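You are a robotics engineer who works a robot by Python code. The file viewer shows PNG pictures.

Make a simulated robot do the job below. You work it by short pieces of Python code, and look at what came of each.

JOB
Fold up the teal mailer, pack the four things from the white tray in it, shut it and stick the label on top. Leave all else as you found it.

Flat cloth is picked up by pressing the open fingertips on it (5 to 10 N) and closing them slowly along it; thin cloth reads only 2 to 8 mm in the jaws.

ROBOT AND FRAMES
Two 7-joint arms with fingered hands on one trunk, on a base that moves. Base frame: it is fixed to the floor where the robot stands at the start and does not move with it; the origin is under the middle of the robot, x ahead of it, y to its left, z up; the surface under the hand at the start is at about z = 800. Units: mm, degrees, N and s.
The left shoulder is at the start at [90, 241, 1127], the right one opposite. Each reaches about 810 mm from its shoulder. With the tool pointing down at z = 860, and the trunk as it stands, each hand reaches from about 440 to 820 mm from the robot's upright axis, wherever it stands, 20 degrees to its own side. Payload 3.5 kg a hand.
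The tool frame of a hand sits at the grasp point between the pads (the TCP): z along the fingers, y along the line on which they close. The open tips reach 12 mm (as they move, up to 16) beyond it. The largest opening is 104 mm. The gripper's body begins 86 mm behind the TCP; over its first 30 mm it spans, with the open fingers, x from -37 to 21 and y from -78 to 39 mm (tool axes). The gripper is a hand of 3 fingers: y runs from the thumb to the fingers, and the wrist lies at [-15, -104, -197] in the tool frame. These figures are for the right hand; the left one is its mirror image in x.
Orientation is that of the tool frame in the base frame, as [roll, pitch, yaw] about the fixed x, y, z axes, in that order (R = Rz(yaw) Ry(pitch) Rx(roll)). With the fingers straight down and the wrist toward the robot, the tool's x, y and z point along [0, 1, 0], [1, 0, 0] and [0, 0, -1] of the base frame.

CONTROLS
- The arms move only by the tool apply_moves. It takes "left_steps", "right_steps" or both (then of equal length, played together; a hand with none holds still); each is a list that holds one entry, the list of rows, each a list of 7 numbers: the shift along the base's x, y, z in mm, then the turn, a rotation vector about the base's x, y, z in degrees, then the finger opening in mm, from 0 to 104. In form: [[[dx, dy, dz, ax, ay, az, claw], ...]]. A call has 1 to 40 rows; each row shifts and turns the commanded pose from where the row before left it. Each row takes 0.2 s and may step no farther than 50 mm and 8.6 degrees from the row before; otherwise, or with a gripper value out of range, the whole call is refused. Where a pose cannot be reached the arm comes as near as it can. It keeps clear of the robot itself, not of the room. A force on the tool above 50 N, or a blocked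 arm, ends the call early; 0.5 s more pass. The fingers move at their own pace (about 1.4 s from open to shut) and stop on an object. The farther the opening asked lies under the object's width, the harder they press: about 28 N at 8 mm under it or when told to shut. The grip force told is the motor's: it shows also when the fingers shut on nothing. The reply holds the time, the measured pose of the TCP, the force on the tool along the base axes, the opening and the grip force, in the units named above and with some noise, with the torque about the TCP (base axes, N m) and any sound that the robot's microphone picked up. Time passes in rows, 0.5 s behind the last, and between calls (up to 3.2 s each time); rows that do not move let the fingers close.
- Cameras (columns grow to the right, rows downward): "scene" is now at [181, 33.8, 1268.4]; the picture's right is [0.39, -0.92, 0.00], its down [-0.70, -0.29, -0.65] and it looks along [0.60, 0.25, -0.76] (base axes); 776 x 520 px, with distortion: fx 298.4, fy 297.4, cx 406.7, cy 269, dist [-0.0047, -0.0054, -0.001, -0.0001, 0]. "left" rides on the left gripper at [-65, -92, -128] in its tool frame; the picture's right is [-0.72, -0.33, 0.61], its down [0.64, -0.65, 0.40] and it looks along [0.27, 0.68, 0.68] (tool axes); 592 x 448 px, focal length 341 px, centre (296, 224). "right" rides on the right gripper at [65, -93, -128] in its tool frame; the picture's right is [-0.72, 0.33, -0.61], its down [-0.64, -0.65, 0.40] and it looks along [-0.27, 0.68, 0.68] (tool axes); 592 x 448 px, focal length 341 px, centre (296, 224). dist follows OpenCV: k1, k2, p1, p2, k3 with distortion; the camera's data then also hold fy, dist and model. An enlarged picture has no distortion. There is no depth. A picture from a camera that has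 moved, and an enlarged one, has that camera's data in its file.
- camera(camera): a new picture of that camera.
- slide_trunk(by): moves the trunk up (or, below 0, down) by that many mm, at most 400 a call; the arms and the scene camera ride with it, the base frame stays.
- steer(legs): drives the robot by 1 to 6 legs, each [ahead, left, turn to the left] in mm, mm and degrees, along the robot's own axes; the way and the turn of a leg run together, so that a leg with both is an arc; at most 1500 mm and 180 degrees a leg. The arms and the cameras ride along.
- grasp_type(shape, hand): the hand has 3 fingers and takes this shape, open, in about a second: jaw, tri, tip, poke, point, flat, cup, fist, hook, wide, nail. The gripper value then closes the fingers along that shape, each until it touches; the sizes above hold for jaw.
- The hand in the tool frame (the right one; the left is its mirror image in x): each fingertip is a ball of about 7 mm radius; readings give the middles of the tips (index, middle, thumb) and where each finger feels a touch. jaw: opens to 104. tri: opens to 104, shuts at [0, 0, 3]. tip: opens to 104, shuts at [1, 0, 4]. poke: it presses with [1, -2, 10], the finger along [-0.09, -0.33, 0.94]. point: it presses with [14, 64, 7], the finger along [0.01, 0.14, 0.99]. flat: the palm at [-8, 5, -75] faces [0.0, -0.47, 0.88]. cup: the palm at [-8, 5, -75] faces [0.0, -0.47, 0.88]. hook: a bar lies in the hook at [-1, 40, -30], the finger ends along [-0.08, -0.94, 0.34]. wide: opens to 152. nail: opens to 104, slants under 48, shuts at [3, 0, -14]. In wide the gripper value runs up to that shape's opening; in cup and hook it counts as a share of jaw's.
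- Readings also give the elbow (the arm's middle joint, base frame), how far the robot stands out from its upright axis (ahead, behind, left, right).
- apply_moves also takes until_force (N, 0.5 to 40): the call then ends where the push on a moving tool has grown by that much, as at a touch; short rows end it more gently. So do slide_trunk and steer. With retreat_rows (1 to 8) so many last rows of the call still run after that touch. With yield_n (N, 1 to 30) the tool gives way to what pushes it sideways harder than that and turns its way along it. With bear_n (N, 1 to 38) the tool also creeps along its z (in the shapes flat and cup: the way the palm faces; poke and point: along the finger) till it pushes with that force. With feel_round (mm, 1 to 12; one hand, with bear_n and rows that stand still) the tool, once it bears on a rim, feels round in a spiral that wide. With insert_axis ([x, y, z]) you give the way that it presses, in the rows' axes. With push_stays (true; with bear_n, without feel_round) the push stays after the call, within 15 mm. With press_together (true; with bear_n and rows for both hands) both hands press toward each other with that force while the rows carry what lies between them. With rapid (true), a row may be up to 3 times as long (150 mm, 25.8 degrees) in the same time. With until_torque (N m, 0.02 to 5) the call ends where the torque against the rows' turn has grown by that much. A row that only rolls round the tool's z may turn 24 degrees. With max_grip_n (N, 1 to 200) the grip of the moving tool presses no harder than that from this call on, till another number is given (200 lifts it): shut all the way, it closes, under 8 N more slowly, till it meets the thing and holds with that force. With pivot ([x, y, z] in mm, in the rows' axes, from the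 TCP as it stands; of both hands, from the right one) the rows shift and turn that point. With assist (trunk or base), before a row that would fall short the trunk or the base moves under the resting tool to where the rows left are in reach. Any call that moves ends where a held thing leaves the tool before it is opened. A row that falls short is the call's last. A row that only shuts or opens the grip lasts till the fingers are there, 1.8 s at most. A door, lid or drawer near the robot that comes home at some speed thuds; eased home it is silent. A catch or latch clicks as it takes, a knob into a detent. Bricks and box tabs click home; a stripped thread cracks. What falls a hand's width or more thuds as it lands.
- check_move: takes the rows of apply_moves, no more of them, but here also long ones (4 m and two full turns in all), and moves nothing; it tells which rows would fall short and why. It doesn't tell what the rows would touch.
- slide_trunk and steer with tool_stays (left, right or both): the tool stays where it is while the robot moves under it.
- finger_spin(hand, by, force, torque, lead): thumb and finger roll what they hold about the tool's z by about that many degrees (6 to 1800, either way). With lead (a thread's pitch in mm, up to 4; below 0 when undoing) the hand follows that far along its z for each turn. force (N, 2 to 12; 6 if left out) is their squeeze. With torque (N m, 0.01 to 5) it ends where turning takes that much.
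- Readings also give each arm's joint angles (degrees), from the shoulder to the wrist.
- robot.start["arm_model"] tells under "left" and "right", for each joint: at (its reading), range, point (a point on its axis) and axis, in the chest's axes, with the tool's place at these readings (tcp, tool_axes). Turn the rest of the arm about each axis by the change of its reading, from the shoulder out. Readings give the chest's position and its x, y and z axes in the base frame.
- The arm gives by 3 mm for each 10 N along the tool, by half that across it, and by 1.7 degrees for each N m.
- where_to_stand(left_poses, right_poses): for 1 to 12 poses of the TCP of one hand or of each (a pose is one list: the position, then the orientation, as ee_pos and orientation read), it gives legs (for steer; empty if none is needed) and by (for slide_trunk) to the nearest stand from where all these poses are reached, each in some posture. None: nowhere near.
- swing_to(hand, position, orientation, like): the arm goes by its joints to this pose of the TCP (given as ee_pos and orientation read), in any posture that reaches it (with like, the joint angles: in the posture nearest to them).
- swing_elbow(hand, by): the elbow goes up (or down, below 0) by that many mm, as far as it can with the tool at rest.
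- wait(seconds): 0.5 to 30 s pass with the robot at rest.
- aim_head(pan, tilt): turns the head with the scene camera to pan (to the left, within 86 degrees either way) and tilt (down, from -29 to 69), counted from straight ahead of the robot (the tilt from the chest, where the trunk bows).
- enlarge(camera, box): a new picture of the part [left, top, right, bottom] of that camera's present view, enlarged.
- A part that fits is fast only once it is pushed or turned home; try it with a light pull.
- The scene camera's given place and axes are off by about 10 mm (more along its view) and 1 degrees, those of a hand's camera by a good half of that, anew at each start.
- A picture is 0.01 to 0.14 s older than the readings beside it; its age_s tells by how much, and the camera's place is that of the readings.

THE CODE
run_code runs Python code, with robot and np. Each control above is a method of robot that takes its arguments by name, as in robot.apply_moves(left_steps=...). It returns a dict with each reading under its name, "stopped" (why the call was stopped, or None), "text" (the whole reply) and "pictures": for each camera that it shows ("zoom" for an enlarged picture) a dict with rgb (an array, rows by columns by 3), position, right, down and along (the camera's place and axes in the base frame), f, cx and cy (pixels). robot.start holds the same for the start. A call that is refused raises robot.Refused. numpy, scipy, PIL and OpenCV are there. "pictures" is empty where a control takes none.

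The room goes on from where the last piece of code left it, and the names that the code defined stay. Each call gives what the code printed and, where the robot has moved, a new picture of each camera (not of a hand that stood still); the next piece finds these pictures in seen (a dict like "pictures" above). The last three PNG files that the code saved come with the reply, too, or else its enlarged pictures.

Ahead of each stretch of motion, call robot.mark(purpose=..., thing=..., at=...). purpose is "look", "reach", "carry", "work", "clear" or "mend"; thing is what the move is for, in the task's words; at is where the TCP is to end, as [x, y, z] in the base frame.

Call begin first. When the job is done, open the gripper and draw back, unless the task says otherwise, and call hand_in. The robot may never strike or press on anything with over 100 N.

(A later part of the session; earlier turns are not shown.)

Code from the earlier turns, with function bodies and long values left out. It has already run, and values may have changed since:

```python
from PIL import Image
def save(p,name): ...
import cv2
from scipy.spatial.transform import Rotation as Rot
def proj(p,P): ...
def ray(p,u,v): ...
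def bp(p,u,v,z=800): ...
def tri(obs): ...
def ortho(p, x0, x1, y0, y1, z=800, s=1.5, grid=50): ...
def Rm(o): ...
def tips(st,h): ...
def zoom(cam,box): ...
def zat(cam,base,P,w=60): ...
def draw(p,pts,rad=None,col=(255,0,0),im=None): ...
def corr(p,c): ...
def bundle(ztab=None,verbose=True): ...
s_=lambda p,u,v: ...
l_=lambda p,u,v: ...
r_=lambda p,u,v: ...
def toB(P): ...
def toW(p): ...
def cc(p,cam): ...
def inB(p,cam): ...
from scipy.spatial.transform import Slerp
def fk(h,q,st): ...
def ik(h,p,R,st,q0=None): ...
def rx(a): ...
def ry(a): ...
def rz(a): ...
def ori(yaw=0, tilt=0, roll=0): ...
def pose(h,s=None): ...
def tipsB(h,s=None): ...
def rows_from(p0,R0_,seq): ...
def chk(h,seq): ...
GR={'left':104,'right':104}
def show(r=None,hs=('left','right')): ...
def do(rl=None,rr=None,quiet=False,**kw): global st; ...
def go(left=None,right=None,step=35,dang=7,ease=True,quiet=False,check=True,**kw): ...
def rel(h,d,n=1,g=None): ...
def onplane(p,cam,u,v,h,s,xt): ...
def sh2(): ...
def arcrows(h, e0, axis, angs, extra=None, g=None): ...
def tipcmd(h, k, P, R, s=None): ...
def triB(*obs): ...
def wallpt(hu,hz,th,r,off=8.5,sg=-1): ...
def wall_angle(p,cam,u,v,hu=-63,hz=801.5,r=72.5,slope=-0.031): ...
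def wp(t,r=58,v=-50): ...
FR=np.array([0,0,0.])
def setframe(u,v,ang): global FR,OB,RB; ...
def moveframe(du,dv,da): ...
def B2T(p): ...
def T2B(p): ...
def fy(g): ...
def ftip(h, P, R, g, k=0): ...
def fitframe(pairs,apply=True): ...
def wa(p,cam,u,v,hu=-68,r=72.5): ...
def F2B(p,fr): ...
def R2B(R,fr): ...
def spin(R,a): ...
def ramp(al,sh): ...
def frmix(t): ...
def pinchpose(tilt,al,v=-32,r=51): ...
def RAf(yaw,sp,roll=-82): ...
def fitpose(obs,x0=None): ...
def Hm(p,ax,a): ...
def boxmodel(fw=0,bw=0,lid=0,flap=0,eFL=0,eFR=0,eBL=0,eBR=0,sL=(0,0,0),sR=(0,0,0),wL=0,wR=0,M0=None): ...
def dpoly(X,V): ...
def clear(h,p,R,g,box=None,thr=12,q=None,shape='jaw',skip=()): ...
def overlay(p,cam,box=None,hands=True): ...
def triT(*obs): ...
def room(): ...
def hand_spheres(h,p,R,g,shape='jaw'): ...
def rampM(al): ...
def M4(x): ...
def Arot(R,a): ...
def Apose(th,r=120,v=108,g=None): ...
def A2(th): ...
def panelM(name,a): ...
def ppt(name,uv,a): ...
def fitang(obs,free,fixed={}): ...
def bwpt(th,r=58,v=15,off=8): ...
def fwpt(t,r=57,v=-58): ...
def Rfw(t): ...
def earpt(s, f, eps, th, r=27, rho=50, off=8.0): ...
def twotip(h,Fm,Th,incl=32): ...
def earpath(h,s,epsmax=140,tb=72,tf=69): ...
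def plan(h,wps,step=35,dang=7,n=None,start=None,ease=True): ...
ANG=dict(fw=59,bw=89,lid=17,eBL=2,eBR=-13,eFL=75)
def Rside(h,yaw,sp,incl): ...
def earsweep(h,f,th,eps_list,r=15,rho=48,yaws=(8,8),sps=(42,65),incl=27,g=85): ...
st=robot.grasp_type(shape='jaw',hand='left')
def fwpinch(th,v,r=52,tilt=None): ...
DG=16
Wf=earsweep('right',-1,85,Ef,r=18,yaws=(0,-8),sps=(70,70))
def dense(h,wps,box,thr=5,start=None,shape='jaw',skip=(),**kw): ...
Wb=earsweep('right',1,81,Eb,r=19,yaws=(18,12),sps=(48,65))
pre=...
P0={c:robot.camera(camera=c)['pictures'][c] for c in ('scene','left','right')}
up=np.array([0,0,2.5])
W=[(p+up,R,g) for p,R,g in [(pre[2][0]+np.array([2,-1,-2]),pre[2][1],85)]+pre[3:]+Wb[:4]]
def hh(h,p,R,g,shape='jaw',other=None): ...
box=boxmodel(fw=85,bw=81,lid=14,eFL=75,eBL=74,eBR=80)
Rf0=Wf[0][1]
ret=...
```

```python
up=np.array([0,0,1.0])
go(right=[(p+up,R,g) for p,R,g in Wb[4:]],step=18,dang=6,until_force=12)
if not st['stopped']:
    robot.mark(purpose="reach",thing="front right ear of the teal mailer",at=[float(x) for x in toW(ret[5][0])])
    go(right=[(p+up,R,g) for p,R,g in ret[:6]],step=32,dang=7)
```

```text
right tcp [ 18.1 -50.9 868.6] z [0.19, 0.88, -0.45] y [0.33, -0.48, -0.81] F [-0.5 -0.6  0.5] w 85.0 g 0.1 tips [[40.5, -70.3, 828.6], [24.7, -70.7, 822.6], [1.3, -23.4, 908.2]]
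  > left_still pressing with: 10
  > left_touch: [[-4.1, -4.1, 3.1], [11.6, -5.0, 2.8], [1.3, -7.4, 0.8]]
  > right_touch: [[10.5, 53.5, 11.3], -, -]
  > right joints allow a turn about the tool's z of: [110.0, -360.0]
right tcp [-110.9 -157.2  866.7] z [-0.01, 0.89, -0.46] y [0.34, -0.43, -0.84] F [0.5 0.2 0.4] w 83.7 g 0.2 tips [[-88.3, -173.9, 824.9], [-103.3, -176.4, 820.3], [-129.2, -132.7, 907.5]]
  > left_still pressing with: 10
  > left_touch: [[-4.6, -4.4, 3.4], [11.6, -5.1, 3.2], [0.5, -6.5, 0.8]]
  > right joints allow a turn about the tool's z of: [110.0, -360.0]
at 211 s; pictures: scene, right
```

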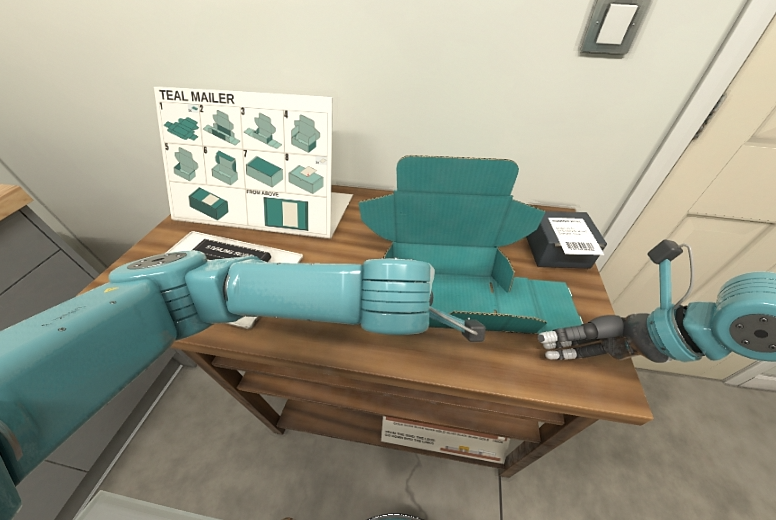

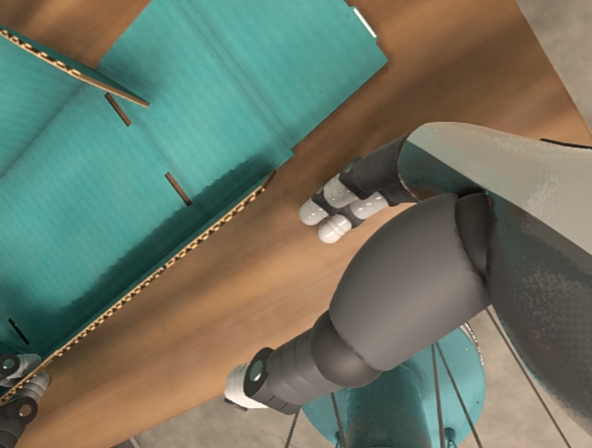

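```python
Pr=seen['right']; Ps=seen['scene']
box=boxmodel(fw=85,bw=81,lid=14,eFL=75,eBL=74,eBR=80)
im=overlay(Pr,'right',box,hands=False); Image.fromarray(cv2.resize(im,None,fx=2,fy=2,interpolation=cv2.INTER_CUBIC)).save('ov.png')
Zs=zoom('scene',(420,230,620,364)); save(Zs,'zs.png')
```

```text
at 211 s; pictures: ov.png, zs.png
```

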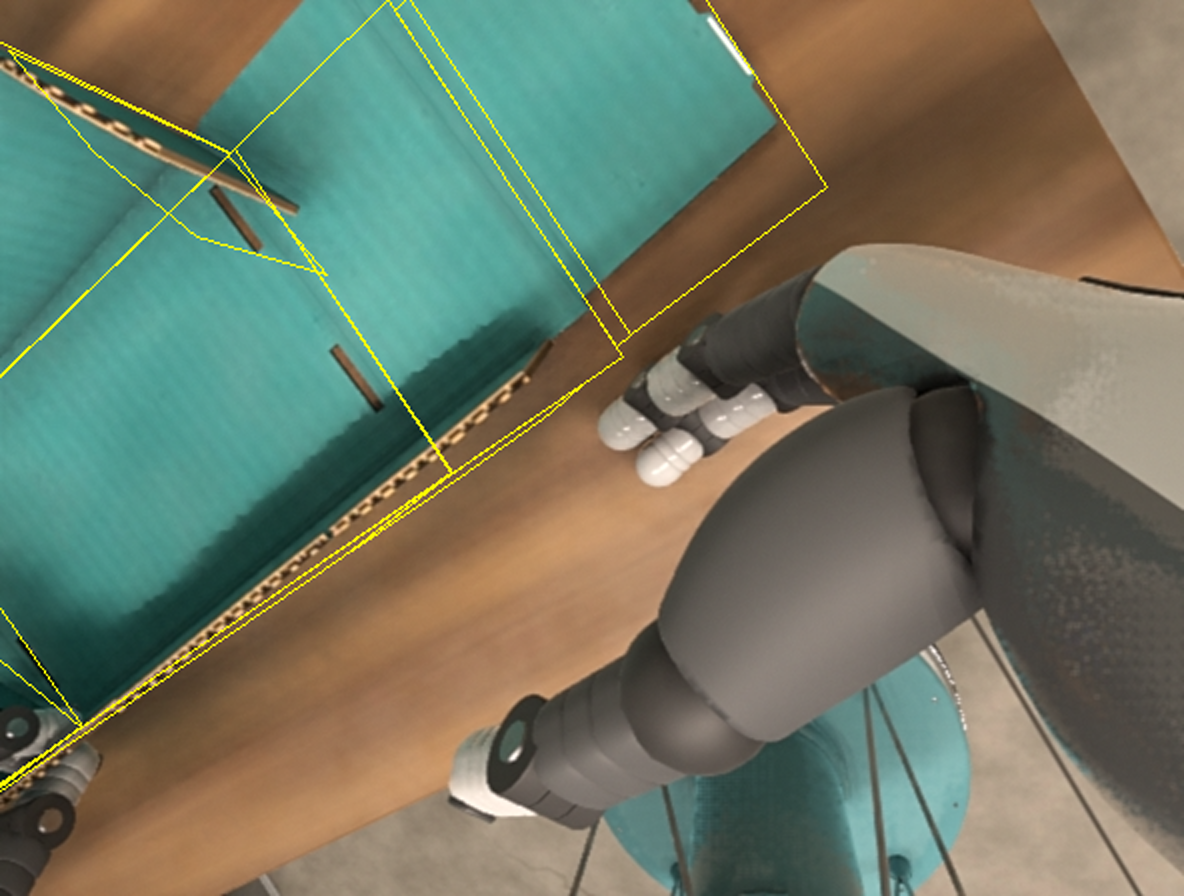

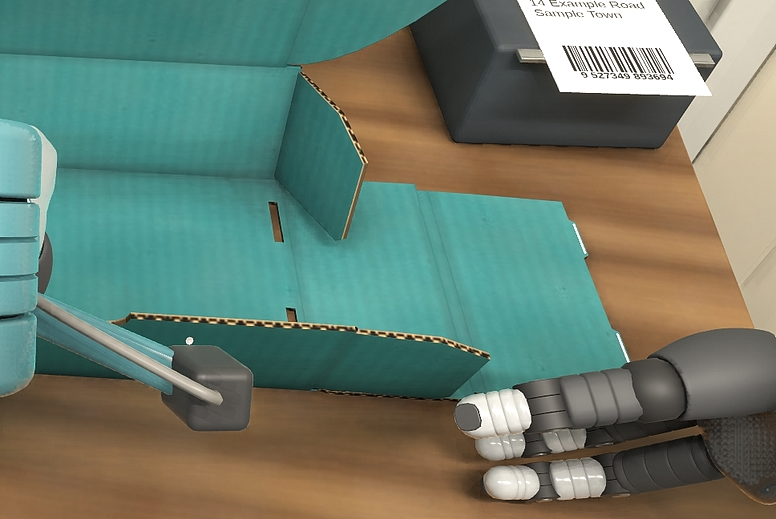

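```python
obs=[('base',(48.5,-102.3),r_(Pr,107,95)),('base',(21,-102.3),r_(Pr,129.5,123.5)),('base',(-21,-102.3),r_(Pr,168,174)),('base',(-48.5,-102.3),r_(Pr,190.5,203.5)),
('base',(-60.5,-260),r_(Pr,387.5,63.5)),('base',(-68,-182),r_(Pr,293,156)),
('base',(48.5,-102.3),s_(Zs,273,202)),('base',(21,-102.3),s_(Zs,279,241)),('base',(60.5,-260),s_(Zs,561,202)),('base',(68,-182),s_(Zs,415,184)),
('eBR',(121,-167),s_(Zs,367,161)),('eBR',(70,-167),s_(Zs,345,239)),('eBR',(137.5,-106),s_(Zs,301,67)),('eBR',(70,-167),r_(Pr,149,104)),
('eFR',(-121,-167),s_(Zs,489,355)),('front',(-140,-106),s_(Zs,357,328)),('front',(-140,-12),s_(Zs,130,314)),('eFR',(-70,-167),r_(Pr,275,171))]
a=fitang(obs,dict(du=0,dv=0,yaw=4,bw=81,eBR=60,fw=85,eFR=0))
```

```text
{'du': 7.9, 'dv': 5.5, 'yaw': 3.3, 'bw': 77.2, 'eBR': 65.3, 'fw': 78.9, 'eFR': -0.5} res [1.1 1.4 1.4 0.4 0.9 0.3 0.4 0.7 1.  0.6 1.6 1.  1.5 1.7 1.7 0.5 1.  0.4]
at 211 s; pictures: none, as the robot has not moved
```

```python
moveframe(a['du'],a['dv'],a['yaw'])
ANG.update(bw=77,eBR=65,fw=80,eFR=0)
Ef=[-8,15,40,65,90,115,132,150]
Wf=earsweep('right',-1,81,Ef,r=18,yaws=(2,-6),sps=(70,70))
show()
for w in Wf:
    p,R,g=w
    print(p.round(), [(p+R@np.array(t)).round().tolist() for t in ([6,fy(g),3.5],[-11,fy(g),4],[0,-fy(g),3])], hh('right',p,R,g))
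box=boxmodel(fw=80,bw=77,lid=14,eFL=75,eBL=74,eBR=65)
print(dense('right',Wf,box,thr=6,skip=('eFR',)))
```

```text
frame [-30.4 -10.2   5.2]
left tcp [-74.5  45.3 854.1] z [0.07, -0.01, -1.0] y [1.0, -0.06, 0.07] F [-2.4  0.2 10.1] w 0.8 g 21.9 tips [[-73.5, 40.5, 850.5], [-73.8, 55.7, 852.7], [-86.8, 46.4, 851.8]]
right tcp [-127.9 -155.5  866.7] z [0.05, 0.89, -0.46] y [0.32, -0.45, -0.84] F [0.5 0.2 0.4] w 83.7 g 0.2 tips [[-106.3, -173.6, 824.9], [-121.5, -175.2, 820.3], [-144.8, -130.1, 907.5]]
  > left_still pressing with: 10
  > left_touch: [[-4.6, -4.4, 3.4], [11.6, -5.1, 3.2], [0.5, -6.5, 0.8]]
  > right joints allow a turn about the tool's z of: [110.0, -360.0]
[-107. -132.  859.] [[-85.0, -150.0, 818.0], [-101.0, -152.0, 813.0], [-123.0, -108.0, 900.0]] (110, 'thumb0', 'cam0')
[ -88. -138.  862.] [[-66.0, -155.0, 821.0], [-82.0, -157.0, 816.0], [-105.0, -113.0, 903.0]] (122, 'thumb0', 'cam0')
[ -67. -134.  866.] [[-44.0, -151.0, 825.0], [-60.0, -153.0, 819.0], [-84.0, -110.0, 906.0]] (130, 'thumb0', 'cam0')
[ -48. -120.  869.] [[-25.0, -136.0, 827.0], [-41.0, -139.0, 822.0], [-66.0, -96.0, 909.0]] (118, 'thumb0', 'idx3')
[-39. -98. 870.] [[-15.0, -114.0, 829.0], [-31.0, -117.0, 824.0], [-57.0, -75.0, 911.0]] (96, 'thumb0', 'idx3')
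[-40. -77. 870.] [[-16.0, -92.0, 829.0], [-32.0, -96.0, 824.0], [-59.0, -55.0, 911.0]] (75, 'thumb0', 'idx3')
[-44. -66. 870.] [[-20.0, -80.0, 828.0], [-36.0, -84.0, 823.0], [-63.0, -43.0, 910.0]] (65, 'thumb0', 'idx3')
[-52. -54. 869.] [[-27.0, -69.0, 827.0], [-43.0, -73.0, 822.0], [-71.0, -32.0, 909.0]] (56, 'thumb0', 'idx3')
{'table:mid': (6, [-110.0, -132.0, 859.0])}
at 211 s; pictures: none, as the robot has not moved
```

```python
robot.mark(purpose="work",thing="front right ear of the teal mailer",at=[float(x) for x in toW(Wf[-1][0])])
go(right=[(p+np.array([0,0,0.5]),R,g) for p,R,g in Wf],step=22,dang=6,until_force=12)
```

```text
right tcp [-48.4 -56.8 869.5] z [-0.09, 0.89, -0.45] y [0.38, -0.39, -0.84] F [0.5 0.5 0.3] w 84.9 g 0.1 tips [[-24.3, -71.2, 827.7], [-40.5, -75.3, 823.0], [-69.0, -34.2, 910.4]]
  > left_still pressing with: 10
  > left_touch: [[-5.4, -2.6, 3.4], [9.8, -4.8, 4.3], [0.2, -7.7, 1.8]]
  > right_touch: [-, [-14.7, 49.3, 11.7], -]
  > right joints allow a turn about the tool's z of: [110.0, -360.0]
at 218 s; pictures: scene, right
```

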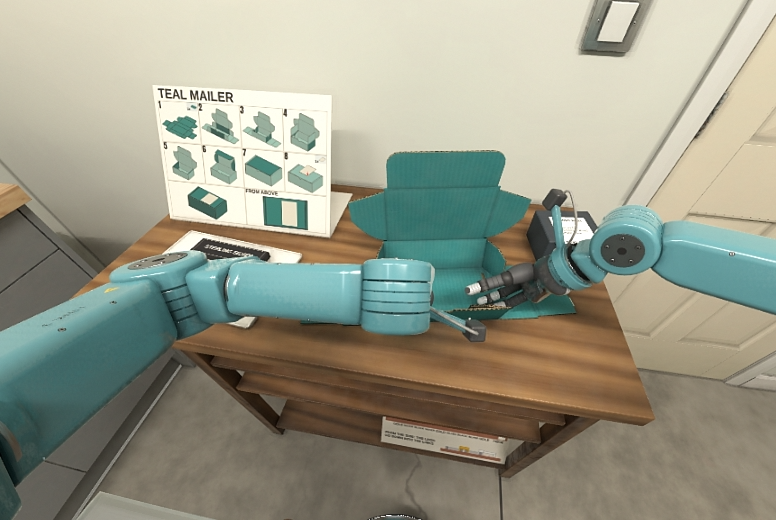

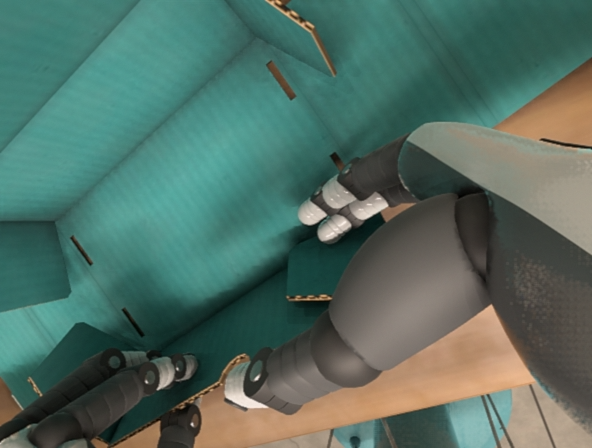

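```python
Pr=seen['right']; Ps=seen['scene']
Zr=zoom('right',(180,130,440,327)); save(Zr,'zr.png')
obs=[('base',(48.5,-102.3),r_(Pr,268,62)),('base',(21,-102.3),r_(Pr,293,98)),('base',(-21,-102.3),r_(Pr,332,154)),
('base',(48.5,102.3),r_(Pr,73,237)),('base',(21,102.3),r_(Pr,91,264)),('base',(-21,102.3),r_(Pr,124,309)),('base',(-48.5,102.3),r_(Pr,142,335)),
('eFR',(-121,-167),r_(Pr,287,298)),('eFR',(-70,-167),r_(Pr,289,257)),('front',(-140,-12),r_(Pr,247,356)),('eBR',(70,-167),r_(Pr,334,75)),('eBR',(121,-167),r_(Pr,315,30))]
a=fitang(obs,dict(du=0,dv=0,yaw=8,bw=77,eBR=65,fw=80,eFR=130))
Zs=zoom('scene',(280,130,620,358)); save(Zs,'zs.png')
```

```text
{'du': 11.4, 'dv': 9.4, 'yaw': 7.1, 'bw': 80.7, 'eBR': 64.6, 'fw': 75.1, 'eFR': 173.2} res [1.1 0.8 1.  0.9 1.  1.7 0.5 1.3 4.6 1.3 1.  0.8]
at 218 s; pictures: zr.png, zs.png
```

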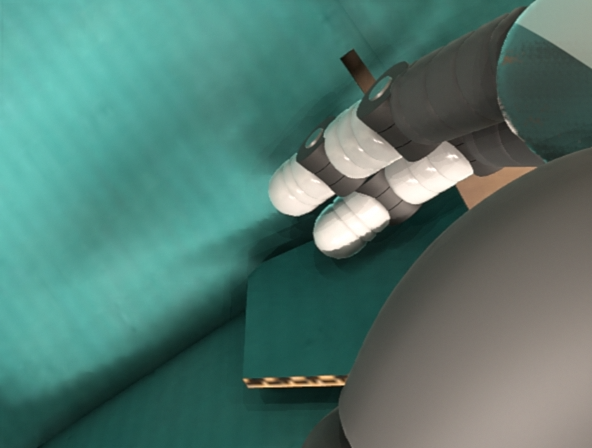

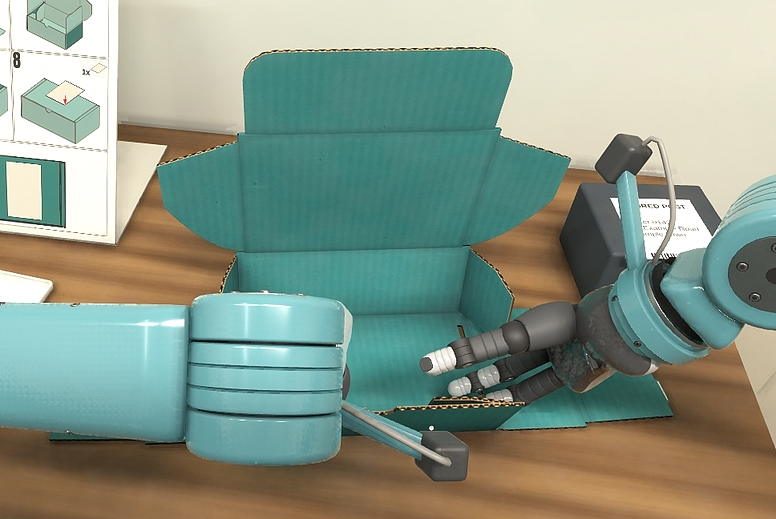

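```python
FR_old=(-38.1,-15.9,1.9)
moveframe(a['du'],a['dv'],a['yaw'])
show()
ANG.update(bw=80,eBR=65,fw=77,eFR=170)
box=boxmodel(fw=77,bw=80,lid=14,eFL=75,eBL=74,eBR=65,eFR=105)
print(DG)
p0,R0r=pose('right')
def Rs_(h,tilt,dy=0): return ori((90 if h=='right' else -90)+dy,tilt)
Rt=Rs_('right',35,-10)
print(Rt.round(2), np.degrees(Rot.from_matrix(Rt@R0r.T).as_rotvec()))
```

```text
frame [-19.9   0.2  12.3]
left tcp [-80.5  46.  853.1] z [0.07, -0.01, -1.0] y [0.98, -0.18, 0.07] F [-1.3 -0.6  9.8] w 0.3 g 21.9 tips [[-80.0, 40.9, 849.3], [-78.9, 57.5, 850.8], [-91.9, 46.8, 850.4]]
right tcp [-67.6 -58.3 869.5] z [0.02, 0.89, -0.45] y [0.33, -0.44, -0.84] F [0.5 0.4 0.3] w 84.9 g 0.1 tips [[-45.4, -75.6, 827.7], [-62.0, -77.6, 823.0], [-85.1, -33.4, 910.4]]
  > left_still pressing with: 10
  > left_touch: [[-5.4, -2.6, 3.4], [9.8, -4.8, 4.3], [0.2, -7.7, 1.8]]
  > right_touch: [-, [-14.7, 49.3, 11.7], -]
  > right joints allow a turn about the tool's z of: [110.0, -360.0]
16
[[-1.   0.1  0.1]
 [ 0.2  0.8  0.6]
 [ 0.   0.6 -0.8]] [ -18.4 -116.7  100.3]
at 218 s; pictures: none, as the robot has not moved
```

```python
def Fr2B(F,p,R=None):
    # point/rotation given in frame F=(u,v,ang) of T -> current B
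    q=np.r_[F[:2],0]+rz(F[2])@np.array(p,float); P=T2B(q)
    return P if R is None else (P,rz(F[2]-FR[2])@R)
Rt_old=Rs_('right',35); Pend,Rend=Fr2B(FR_old,ftip('right',(-25,-292,835),Rt_old,100,2),Rt_old)
sl=Slerp([0,1],Rot.from_matrix([R0r,Rend]))
W=[(np.array([-52,-98,882.]),R0r,85),(np.array([-52,-160,920.]),sl(0.22).as_matrix(),88),(np.array([-62,-205,918.]),sl(0.6).as_matrix(),95),(Pend,Rend,100)]
print(Pend,np.degrees(Rot.from_matrix(Rend@R0r.T).magnitude()))
print(dense('right',W,box,thr=15))
rows=plan('right',W,step=35,dang=7.5); print(len(rows)); print(robot.check_move(right_steps=[rows])['text'])
print(st['right_joint_angles'] if 'right_joint_angles' in st else [k for k in st.keys()])
```

```text
[ -90.1 -249.5  870.4] 154.7395335530451
{'base:mid': (14, [-65.0, -64.0, 871.0]), 'front:mid': (5, [-65.0, -64.0, 871.0]), 'eFR:idx': (-8, [-59.0, -74.0, 874.0]), 'eFR:mid': (-8, [-59.0, -74.0, 874.0])}
27
every row is in reach
right fingertips at the last pose, as now bent (base frame): [[498.0, 20.0, 896.0], [514.0, 16.0, 895.0], [490.0, -63.0, 839.0]]
['stopped', 'text', 'time_s', 'left_ee_pos', 'left_orientation', 'left_ft_force', 'left_still pressing with', 'left_ft_torque', 'left_grip_width', 'left_grip_force', 'left_shape', 'left_fingertips', 'left_touch', 'left_joint angles', 'left_elbow', 'right_ee_pos', 'right_orientation', 'right_ft_force', 'right_ft_torque', 'right_grip_width', 'right_grip_force', 'right_shape', 'right_fingertips', 'right_touch', 'right_joint angles', 'right_elbow', "right joints allow a turn about the tool's z of", 'trunk travel left (down, up)', 'robot x, y, heading', 'stands out', 'chest position', 'chest axes', 'head pan, tilt', 'pictures']
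at 218 s; pictures: scene
```

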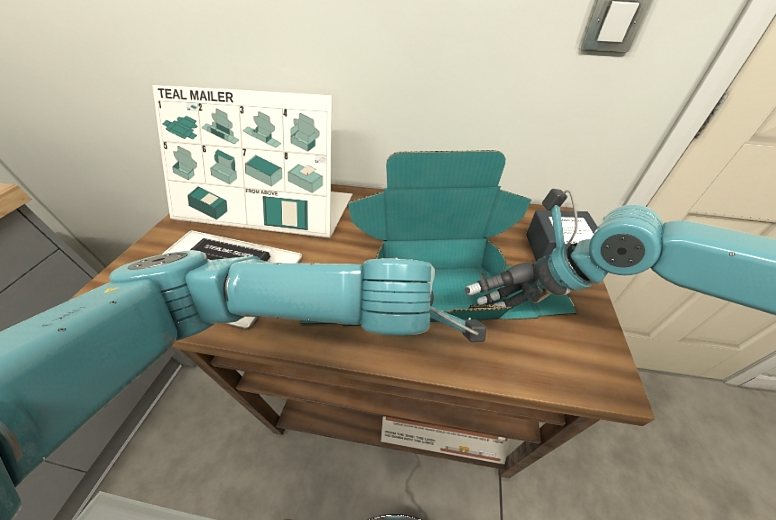

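```python
robot.mark(purpose="reach",thing="right side wall of the teal mailer",at=[float(x) for x in toW(Pend)])
go(right=W,step=35,dang=7.5)
pl,Rl=pose('left')
Pl=Fr2B(FR_old,(-69,46,853+28+3))
robot.mark(purpose="work",thing="teal mailer: lift its front so the side panel's edge comes off the table",at=[float(x) for x in toW(Pl)])
go(left=[(pl+np.array([0,0,10]),Rl,0),(Pl,Rl,0)],step=10,max_grip_n=200)
```

```text
right tcp [ -90.  -247.9  869.6] z [0.11, 0.56, -0.82] y [0.14, 0.81, 0.57] F [-0.4  0.3 -0.2] w 99.7 g 0.2 tips [[-87.0, -202.3, 894.9], [-70.0, -201.3, 899.0], [-98.1, -294.4, 835.0]]
  > left_still pressing with: 10
  > left_touch: [[-6.0, -3.2, 4.4], [10.1, -5.7, 5.0], [1.0, -8.1, -0.1]]
  > right joints allow a turn about the tool's z of: [70.0, -80.0]
left tcp [-82.   48.5 877.9] z [0.06, -0.01, -1.0] y [0.98, -0.18, 0.06] F [ 0.3 -0.4 -0.1] w 0.2 g 28.3 tips [[-82.6, 42.5, 875.2], [-78.6, 60.4, 875.0], [-91.9, 51.3, 875.1]]
  > left_touch: [[-6.3, -4.0, 3.1], [12.8, -2.7, 4.1], [0.7, -6.2, 1.5]]
  > left joints allow a turn about the tool's z of: [250.0, -80.0]
at 226 s; pictures: scene, right, left
```

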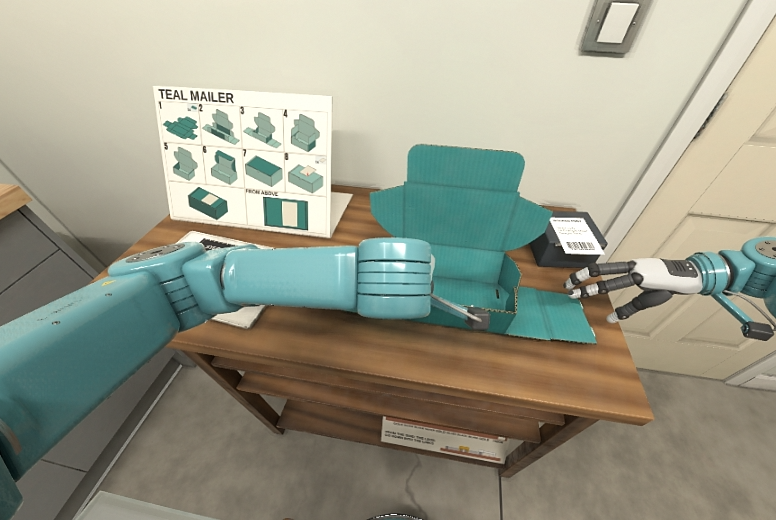

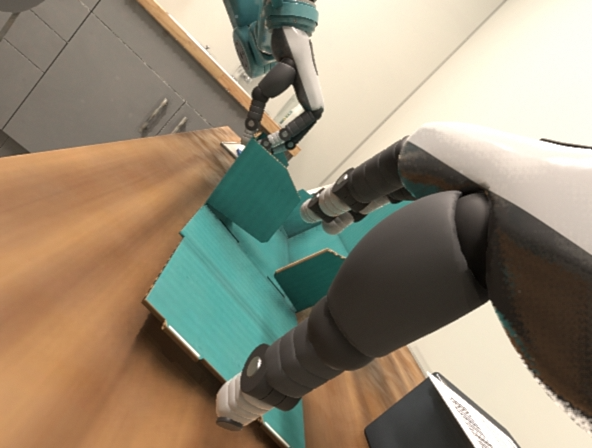

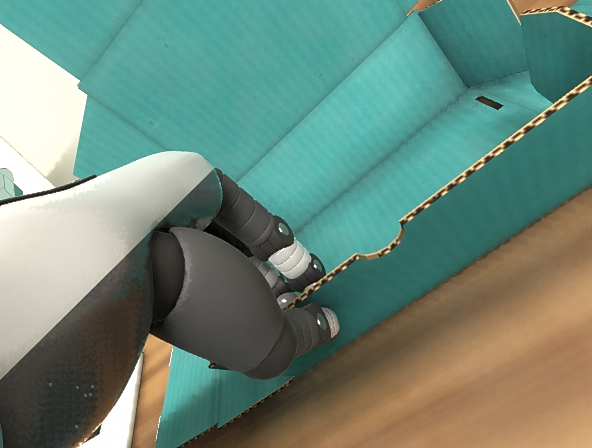

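```python
setframe(*FR_old)
Pr=seen['right']; Pl_=seen['left']; Ps=seen['scene']
Zs=zoom('scene',(440,230,640,364)); save(Zs,'zs.png')
Zr=zoom('right',(100,190,440,447)); save(Zr,'zr.png')
show()
```

```text
left tcp [-70.7  48.5 877.9] z [0.06, 0.0, -1.0] y [1.0, -0.0, 0.06] F [ 0.4 -0.3 -0.1] w 0.2 g 28.3 tips [[-70.1, 42.5, 875.2], [-69.4, 60.8, 875.0], [-80.9, 49.4, 875.1]]
right tcp [ -24.7 -244.4  869.5] z [0.0, 0.57, -0.82] y [-0.0, 0.82, 0.57] F [ 0.2  0.2 -0.1] w 99.7 g 0.1 tips [[-30.0, -199.0, 894.9], [-13.4, -194.9, 898.8], [-24.5, -291.6, 834.9]]
  > left_touch: [[-6.3, -4.0, 3.1], [12.8, -2.7, 4.1], [0.7, -6.2, 1.5]]
  > left joints allow a turn about the tool's z of: [250.0, -80.0]
at 226 s; pictures: zs.png, zr.png
```

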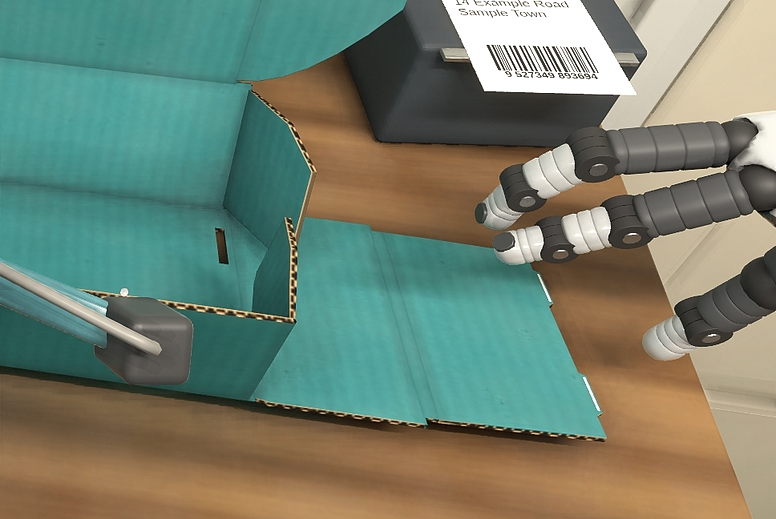

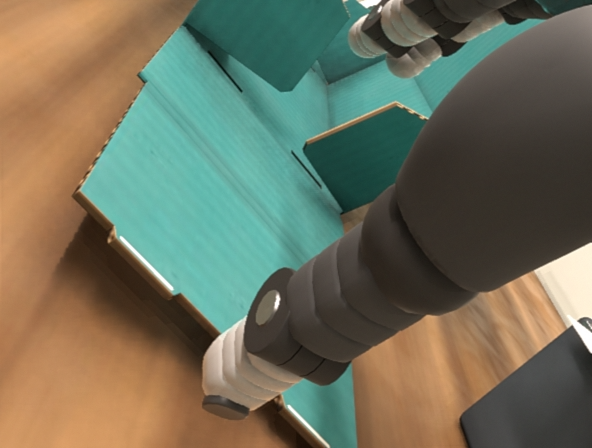

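```python
obs=[((-60.5,-260,0),s_(Zs,604,436)),((-68,-182,0),s_(Zs,424,423)),((-68,-108,0),s_(Zs,256,400)),((68,-182,0),s_(Zs,369,224)),((48.5,-102.3,0),s_(Zs,220,228)),((21,-102.3,0),s_(Zs,225,264)),
((-60.5,-260,0),r_(Zr,78,190)),((-68,-182,0),r_(Zr,140,73)),((21,-102.3,0),r_(Zr,292,152)),((48.5,-102.3,0),r_(Zr,321,187)),((48.5,-102.3,0),l_(Pl_,477,97)),((21,-102.3,0),l_(Pl_,502,108))]
x,Fp=fitpose(obs)
for P in [(-60,-260,-2),(-48,-260,-2),(-35,-264,-2),(-10,-260,-2),(60,-260,-2),(-68,-108,-2),(68,-108,-2),(68,108,-2),(-60,260,-2)]: print(P,Fp(P))
print(triB(s_(Zs,604,436),r_(Zr,78,190)))
print('tab', triB(s_(Zs,601,413),r_(Zr,113,238)), triB(s_(Zs,587,376),r_(Zr,173,297)))
```

```text
pose [-3.6  0.8 11.9 -0.2  9.3 -2. ] res [1.3 1.1 1.5 0.4 0.7 0.9 1.  0.9 0.3 1.1 1.1 0.5]
(-60, -260, -2) [ -72.1 -256.9  822.5]
(-48, -260, -2) [ -60.3 -257.3  820.6]
(-35, -264, -2) [ -47.6 -261.8  818.5]
(-10, -260, -2) [ -22.8 -258.7  814.4]
(60, -260, -2) [  46.2 -261.1  803.1]
(-68, -108, -2) [ -74.7 -104.7  823.3]
(68, -108, -2) [  59.4 -109.5  801.3]
(68, 108, -2) [ 66.9 106.4 800.5]
(-60, 260, -2) [-54.1 262.8 820.8]
(array([ -72.4, -256.3,  824.7]), [0.9, 0.9])
tab (array([ -58.5, -260.2,  821.9]), [0.6, 0.6]) (array([ -36.6, -261.8,  818.8]), [0.4, 0.4])
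at 226 s; pictures: none, as the robot has not moved
```

```python
def sidept(gam,d,a=90,off=8.,bfrac=0.5):
    # (s,z) of a tip centre on the outer face of the inner wall; gam = direction of the inner wall
    e=lambda t:np.array([np.cos(np.radians(t)),np.sin(np.radians(t))])
    H2=np.array([108.3,801])+73.7*e(a)+6*e(a+bfrac*(gam-a))
    return H2+d*e(gam)+off*e(gam-90)
def SW(h,u,sz,tilt,g,k,dy=0):
    s=1 if h=='left' else -1; R=Rs_(h,tilt,dy)
    return (ftip(h,(u,s*sz[0],sz[1]),R,g,k),R,g)
h='right'; U=-38
ins=[SW(h,-42,(283,813),45,55,2),SW(h,-46,(268,810.5),45,50,2),SW(h,-46,(250,811),45,50,2)]
ph1=[SW(h,U,sidept(g_,d,a=g_,off=8.5),45,50,2) for g_,d in ((20,60),(35,54),(50,48),(65,44),(78,42),(90,42))]
ph2=[SW(h,U,sidept(g_,42,off=8.5),t,g,2) for g_,t,g in ((110,45,50),(130,42,48),(148,38,36),(160,28,14),(166,17,1))]
ph3=[SW(h,U,sidept(g_,d),t,g,3) for g_,d,t,g in ((166,58,6,1),(168,58,6,62),(200,58,10,58),(225,50,5,36),(250,35,0,17),(270,28,0,6))]
print(dense('right',ins,None,thr=8))
for nm,Wp,gs in (('1',ph1,(20,35,50,65,78,90)),('2',ph2,(110,130,148,160,166)),('3',ph3,(166,168,200,225,250,270))):
    for (p,R,g),ga in zip(Wp,gs):
        box=boxmodel(fw=89,bw=78,lid=14,eFL=75,eBL=74,eBR=88,eFR=92,sR=(min(ga,90),max(0,ga-90)/2,max(0,ga-90)/2))
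        print(nm,ga,p.round(),g,clear(h,p,R,g,box,7),hh(h,p,R,g,other=(np.array([-66,48,853.]),pose('left')[1],0)))
print(robot.check_move(right_steps=[[r for r in rows_from(*pose('right'),ins+ph1+ph2+ph3)]])['text'])
```

```text
{'table:thu': (4, [-45.0, -253.0, 836.0])}
1 20 [ -38. -221.  866.] 50 {'innerR:thumb1': -2} (211, 'idx1', 'cam0')
1 35 [ -38. -201.  896.] 50 {'innerR:thumb0': 0} (186, 'idx0', 'cam0')
1 50 [ -38. -176.  919.] 50 {'innerR:thumb0': 0} (162, 'idx0', 'cam0')
1 65 [ -38. -147.  935.] 50 {'innerR:thumb0': 0} (140, 'idx0', 'cam0')
1 78 [ -38. -121.  943.] 50 {'innerR:thumb0': 0} (120, 'idx0', 'palm0')
1 90 [-38. -95. 948.] 50 {'innerR:thumb0': 0} (95, 'idx0', 'palm0')
2 110 [-38. -80. 948.] 50 {'innerR:thumb0': 0} (80, 'idx0', 'palm0')
2 130 [-38. -64. 941.] 48 {'innerR:thumb0': 0} (63, 'idx0', 'palm0')
2 148 [-38. -56. 927.] 36 {'innerR:thumb0': 0} (58, 'idx0', 'idx3')
2 160 [-38. -56. 911.] 14 {'innerR:idx0': 4, 'innerR:mid0': 3, 'innerR:thumb0': 0} (56, 'mid2', 'palm0')
2 166 [-38. -59. 903.] 1 {'innerR:idx0': 1, 'innerR:mid0': 0, 'innerR:thumb0': 0} (49, 'mid2', 'idx3')
3 166 [-40. -58. 904.] 1 {'innerR:idx0': 0, 'innerR:mid0': 0, 'innerR:thumb0': 3} (42, 'mid2', 'idx3')
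3 168 [-41. -88. 899.] 62 {'innerR:idx0': 0, 'innerR:mid0': 0} (62, 'mid2', 'idx3')
3 200 [-41. -83. 863.] 58 {'eFR:thumb0': 5, 'sideR:thumb0': 2, 'innerR:idx0': 0, 'innerR:mid0': 0} (60, 'mid2', 'idx2')
3 225 [-41. -87. 849.] 36 {'eFR:thumb0': 0, 'sideR:thumb0': -4, 'innerR:idx0': 0, 'innerR:mid0': 0} (64, 'mid2', 'idx2')
3 250 [-40. -99. 849.] 17 {'eFR:thumb0': 2, 'sideR:thumb0': -2, 'innerR:idx0': 0, 'innerR:mid0': 0} (77, 'mid2', 'idx2')
3 270 [ -40. -105.  850.] 6 {'eFR:idx0': 3, 'eFR:mid0': 2, 'eFR:thumb0': 2, 'sideR:idx0': 6, 'sideR:mid0': 6, 'sideR:thumb0': -1, 'innerR:idx0': 0, 'innerR:mid0': 0, 'innerR:thumb0': 5} (85, 'mid2', 'idx2')
every row is in reach
right fingertips at the last pose, as now bent (base frame): [[509.0, 168.0, 846.0], [525.0, 170.0, 847.0], [495.0, 59.0, 849.0]]
at 226 s; pictures: scene
```

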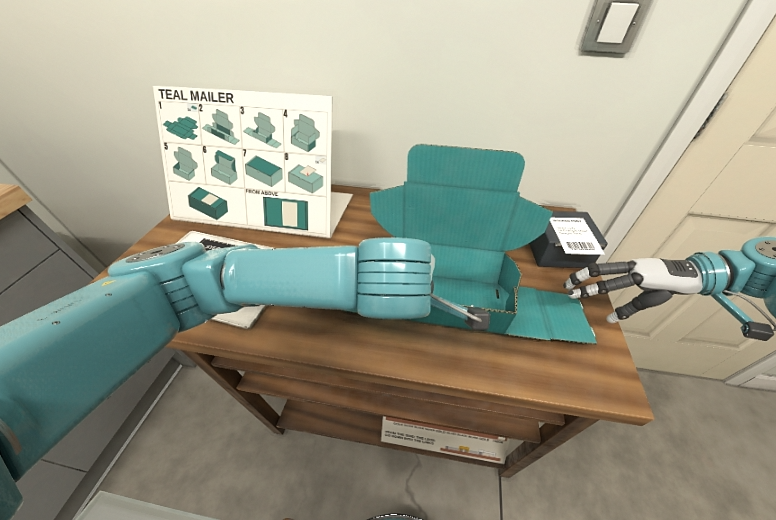

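```python
robot.mark(purpose="reach",thing="under the edge of the right side wall",at=[float(x) for x in toW(ins[-1][0])])
go(right=ins,step=12,dang=4,until_force=6)
Zs=zoom('scene',(480,250,660,371)); save(Zs,'zs.png')
```

```text
right tcp [ -47.3 -229.2  835.8] z [0.0, 0.71, -0.71] y [0.0, 0.71, 0.71] F [-0.2  0.4 -0.1] w 48.8 g 0.0 tips [[-53.3, -203.3, 855.9], [-36.0, -203.9, 855.1], [-47.8, -250.3, 810.3]]
  > left_touch: [[-6.3, -3.9, 2.9], [11.6, -4.5, 2.7], [0.4, -6.6, 1.9]]
  > right joints allow a turn about the tool's z of: [70.0, -80.0]
at 229 s; pictures: scene, right, zs.png
```

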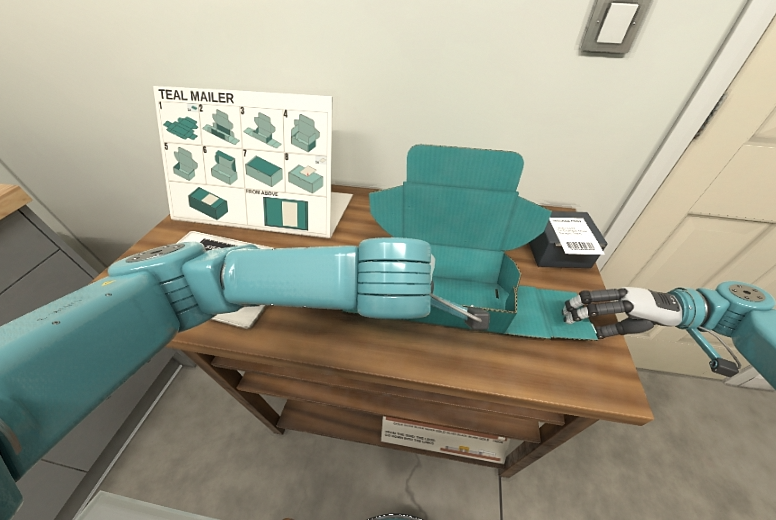

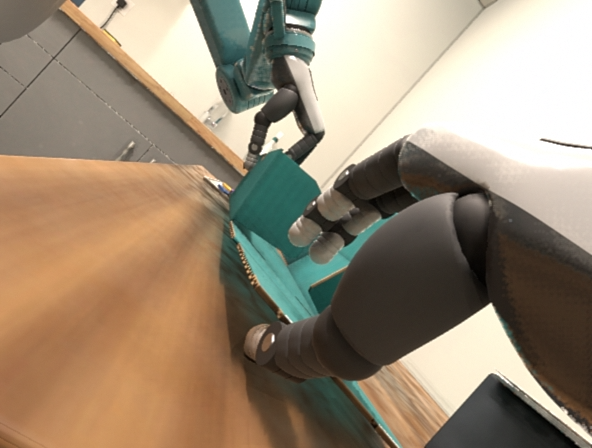

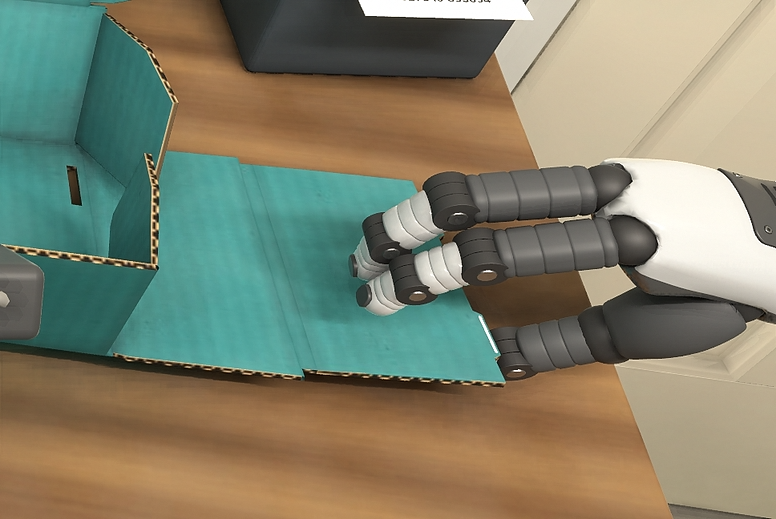

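```python
pl,Rl=pose('left')
robot.mark(purpose="work",thing="teal mailer: hold it down by the front wall",at=[float(x) for x in toW(pl+np.array([4,0,-26]))])
rows=rel('left',(0,0,-5))+rel('left',(0,0,-12),2)+rel('left',(0,0,0),3)+rel('left',(3,0,0),2)+rel('left',(0,0,0),4)
do(rows,None,bear_n=18,push_stays=True)
Pl_=st['pictures']['left']; Zs=zoom('scene',(440,230,640,364)); save(Zs,'zs.png')
```

```text
left tcp [-66.5  47.  854.3] z [0.07, -0.0, -1.0] y [1.0, -0.0, 0.07] F [-1.9  0.9 18.5] w 0.2 g 28.0 tips [[-66.7, 42.0, 852.1], [-65.8, 60.0, 851.0], [-78.8, 48.0, 851.9]]
  > left_mean force: [-2.95, 0.28, 17.23]
  > left_still pressing with: 18
  > left_touch: [[-5.2, -4.1, 1.6], [12.6, -3.8, 3.6], [1.7, -6.7, 2.0]]
  > right_mean force: [0.21, 0.05, -0.48]
  > left joints allow a turn about the tool's z of: [250.0, -80.0]
Traceback (most recent call last):
  File "code110", line 6, in <module>
    Pl_=st['pictures']['left']; Zs=zoom('scene',(440,230,640,364)); save(Zs,'zs.png')
        ~~~~~~~~~~~~~~^^^^^^^^
KeyError: 'left'
at 231 s; pictures: scene, left
```

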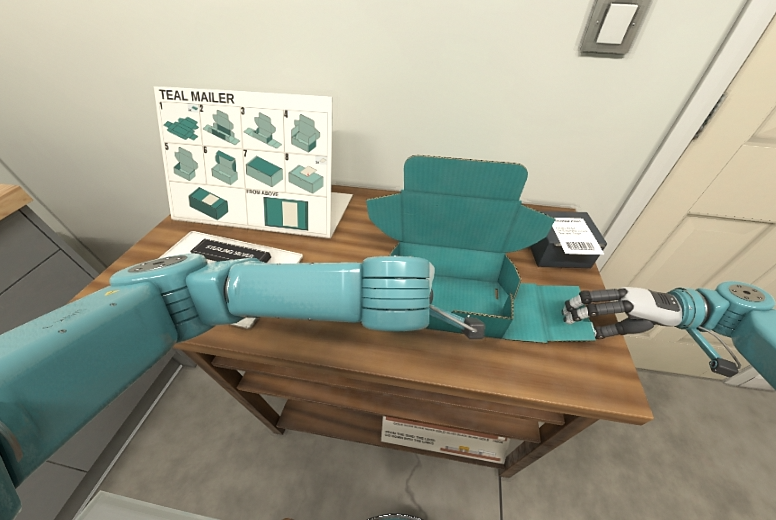

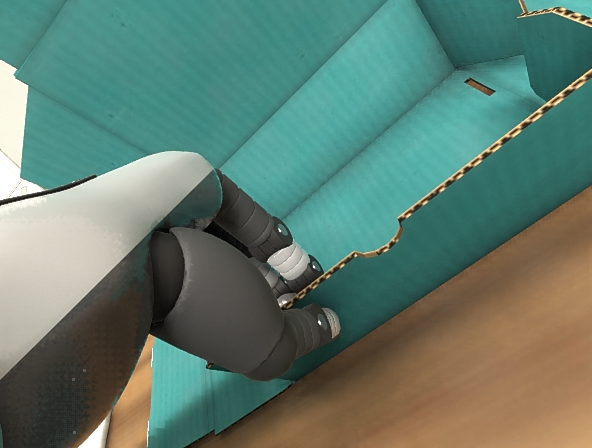

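```python
Pl_=seen['left']; Zs=zoom('scene',(440,230,640,364)); save(Zs,'zs.png')
box=boxmodel(fw=86,bw=80,lid=14,eFL=75,eBL=74,eBR=65,eFR=100,sR=(10,0,0))
Image.fromarray(overlay(Zs,'scene',box,hands=False)).save('ov.png')
```

```text
at 231 s; pictures: zs.png, ov.png
```

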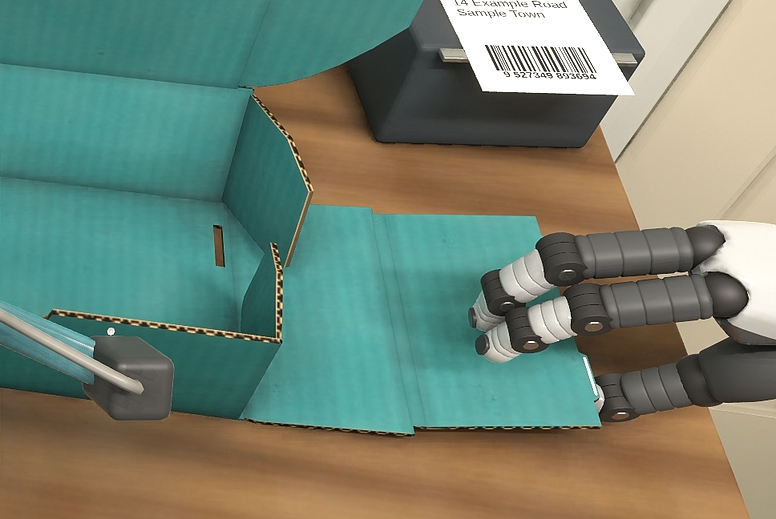

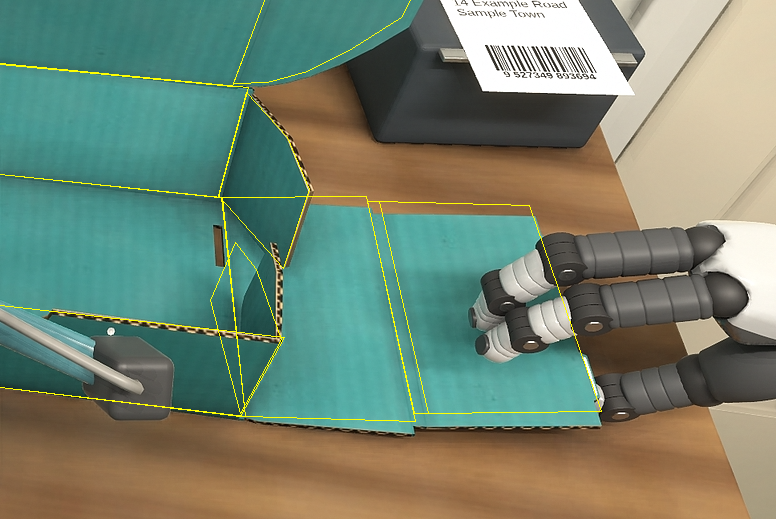

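```python
obs=[('base',(48.5,-102.3),s_(Zs,218,226)),('base',(21,-102.3),s_(Zs,222,266)),('base',(68,-106),s_(Zs,223,201)),('base',(-68,-108),s_(Zs,246,419)),('base',(48.5,-102.3),l_(Pl_,467,80)),('base',(21,-102.3),l_(Pl_,493,93)),
('front',(-140,-106),s_(Zs,279,340)),('front',(-140,-12),s_(Zs,53,313)),('front',(-140,-12),l_(Pl_,401,219)),('front',(-140,12),l_(Pl_,357,253)),('eFR',(-121,-167),s_(Zs,273,244)),('eBR',(121,-167),s_(Zs,311,190)),('eBR',(70,-167),s_(Zs,287,265)),('eBR',(137.5,-106),s_(Zs,253,92)),
('sideR',(-68,-182),s_(Zs,414,432)),('sideR',(68,-182),s_(Zs,372,208)),('innerR',(60.5,-260),s_(Zs,534,216)),('innerR',(-60.5,-260),s_(Zs,600,427))]
a=fitang(obs,dict(du=0,dv=0,yaw=0,bw=80,eBR=65,fw=86,eFR=85,sR=8,tR=0))
```

```text
{'du': 2.2, 'dv': -1.1, 'yaw': -1.7, 'bw': 78.6, 'eBR': 65.0, 'fw': 85.7, 'eFR': 84.4, 'sR': 5.7, 'tR': 5.5} res [0.8 0.7 1.5 1.7 1.7 1.8 1.1 2.3 1.1 1.  1.3 1.  2.1 0.4 0.9 0.9 1.3 0.8]
at 231 s; pictures: none, as the robot has not moved
```

```python
moveframe(a['du'],a['dv'],a['yaw']); ANG.update(bw=79,eBR=65,fw=86,eFR=84)
U=-38
pA=[SW(h,-43,(240,815),51,50,2),SW(h,-41,sidept(20,43,a=10,off=8.5),55,50,2)]
pB=[SW(h,U,sidept(g_,42,a=a_,off=8.5),t,50,2) for a_,g_,t in ((22,40,54),(36,60,51),(50,78,48),(64,94,45))]
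print(dense('right',pA+pB,None,thr=10))
robot.mark(purpose="work",thing="right side wall of the teal mailer: raise it",at=[float(x) for x in toW(pB[-1][0])])
go(right=pA+pB,step=15,dang=5,until_force=10)
Zs=zoom('scene',(440,210,640,344)); save(Zs,'zs.png')
```

```text
frame [-35.9 -16.9   0.2]
{'table:thu': (5, [-43.0, -226.0, 839.0])}
right tcp [ -36.2 -125.5  942.8] z [-0.0, 0.71, -0.7] y [0.0, 0.7, 0.71] F [ 0.2 -1.2  0.2] w 49.3 g 0.1 tips [[-42.2, -99.6, 962.9], [-25.0, -100.1, 962.2], [-36.6, -146.5, 918.2]]
  > left_still pressing with: 18
  > left_touch: [[-4.9, -3.3, 2.4], [14.0, -3.5, 3.7], [1.0, -7.0, 2.4]]
  > right_touch: [-, -, [0.6, -27.5, 7.3]]
  > right joints allow a turn about the tool's z of: [50.0, -120.0]
at 238 s; pictures: scene, right, zs.png
```

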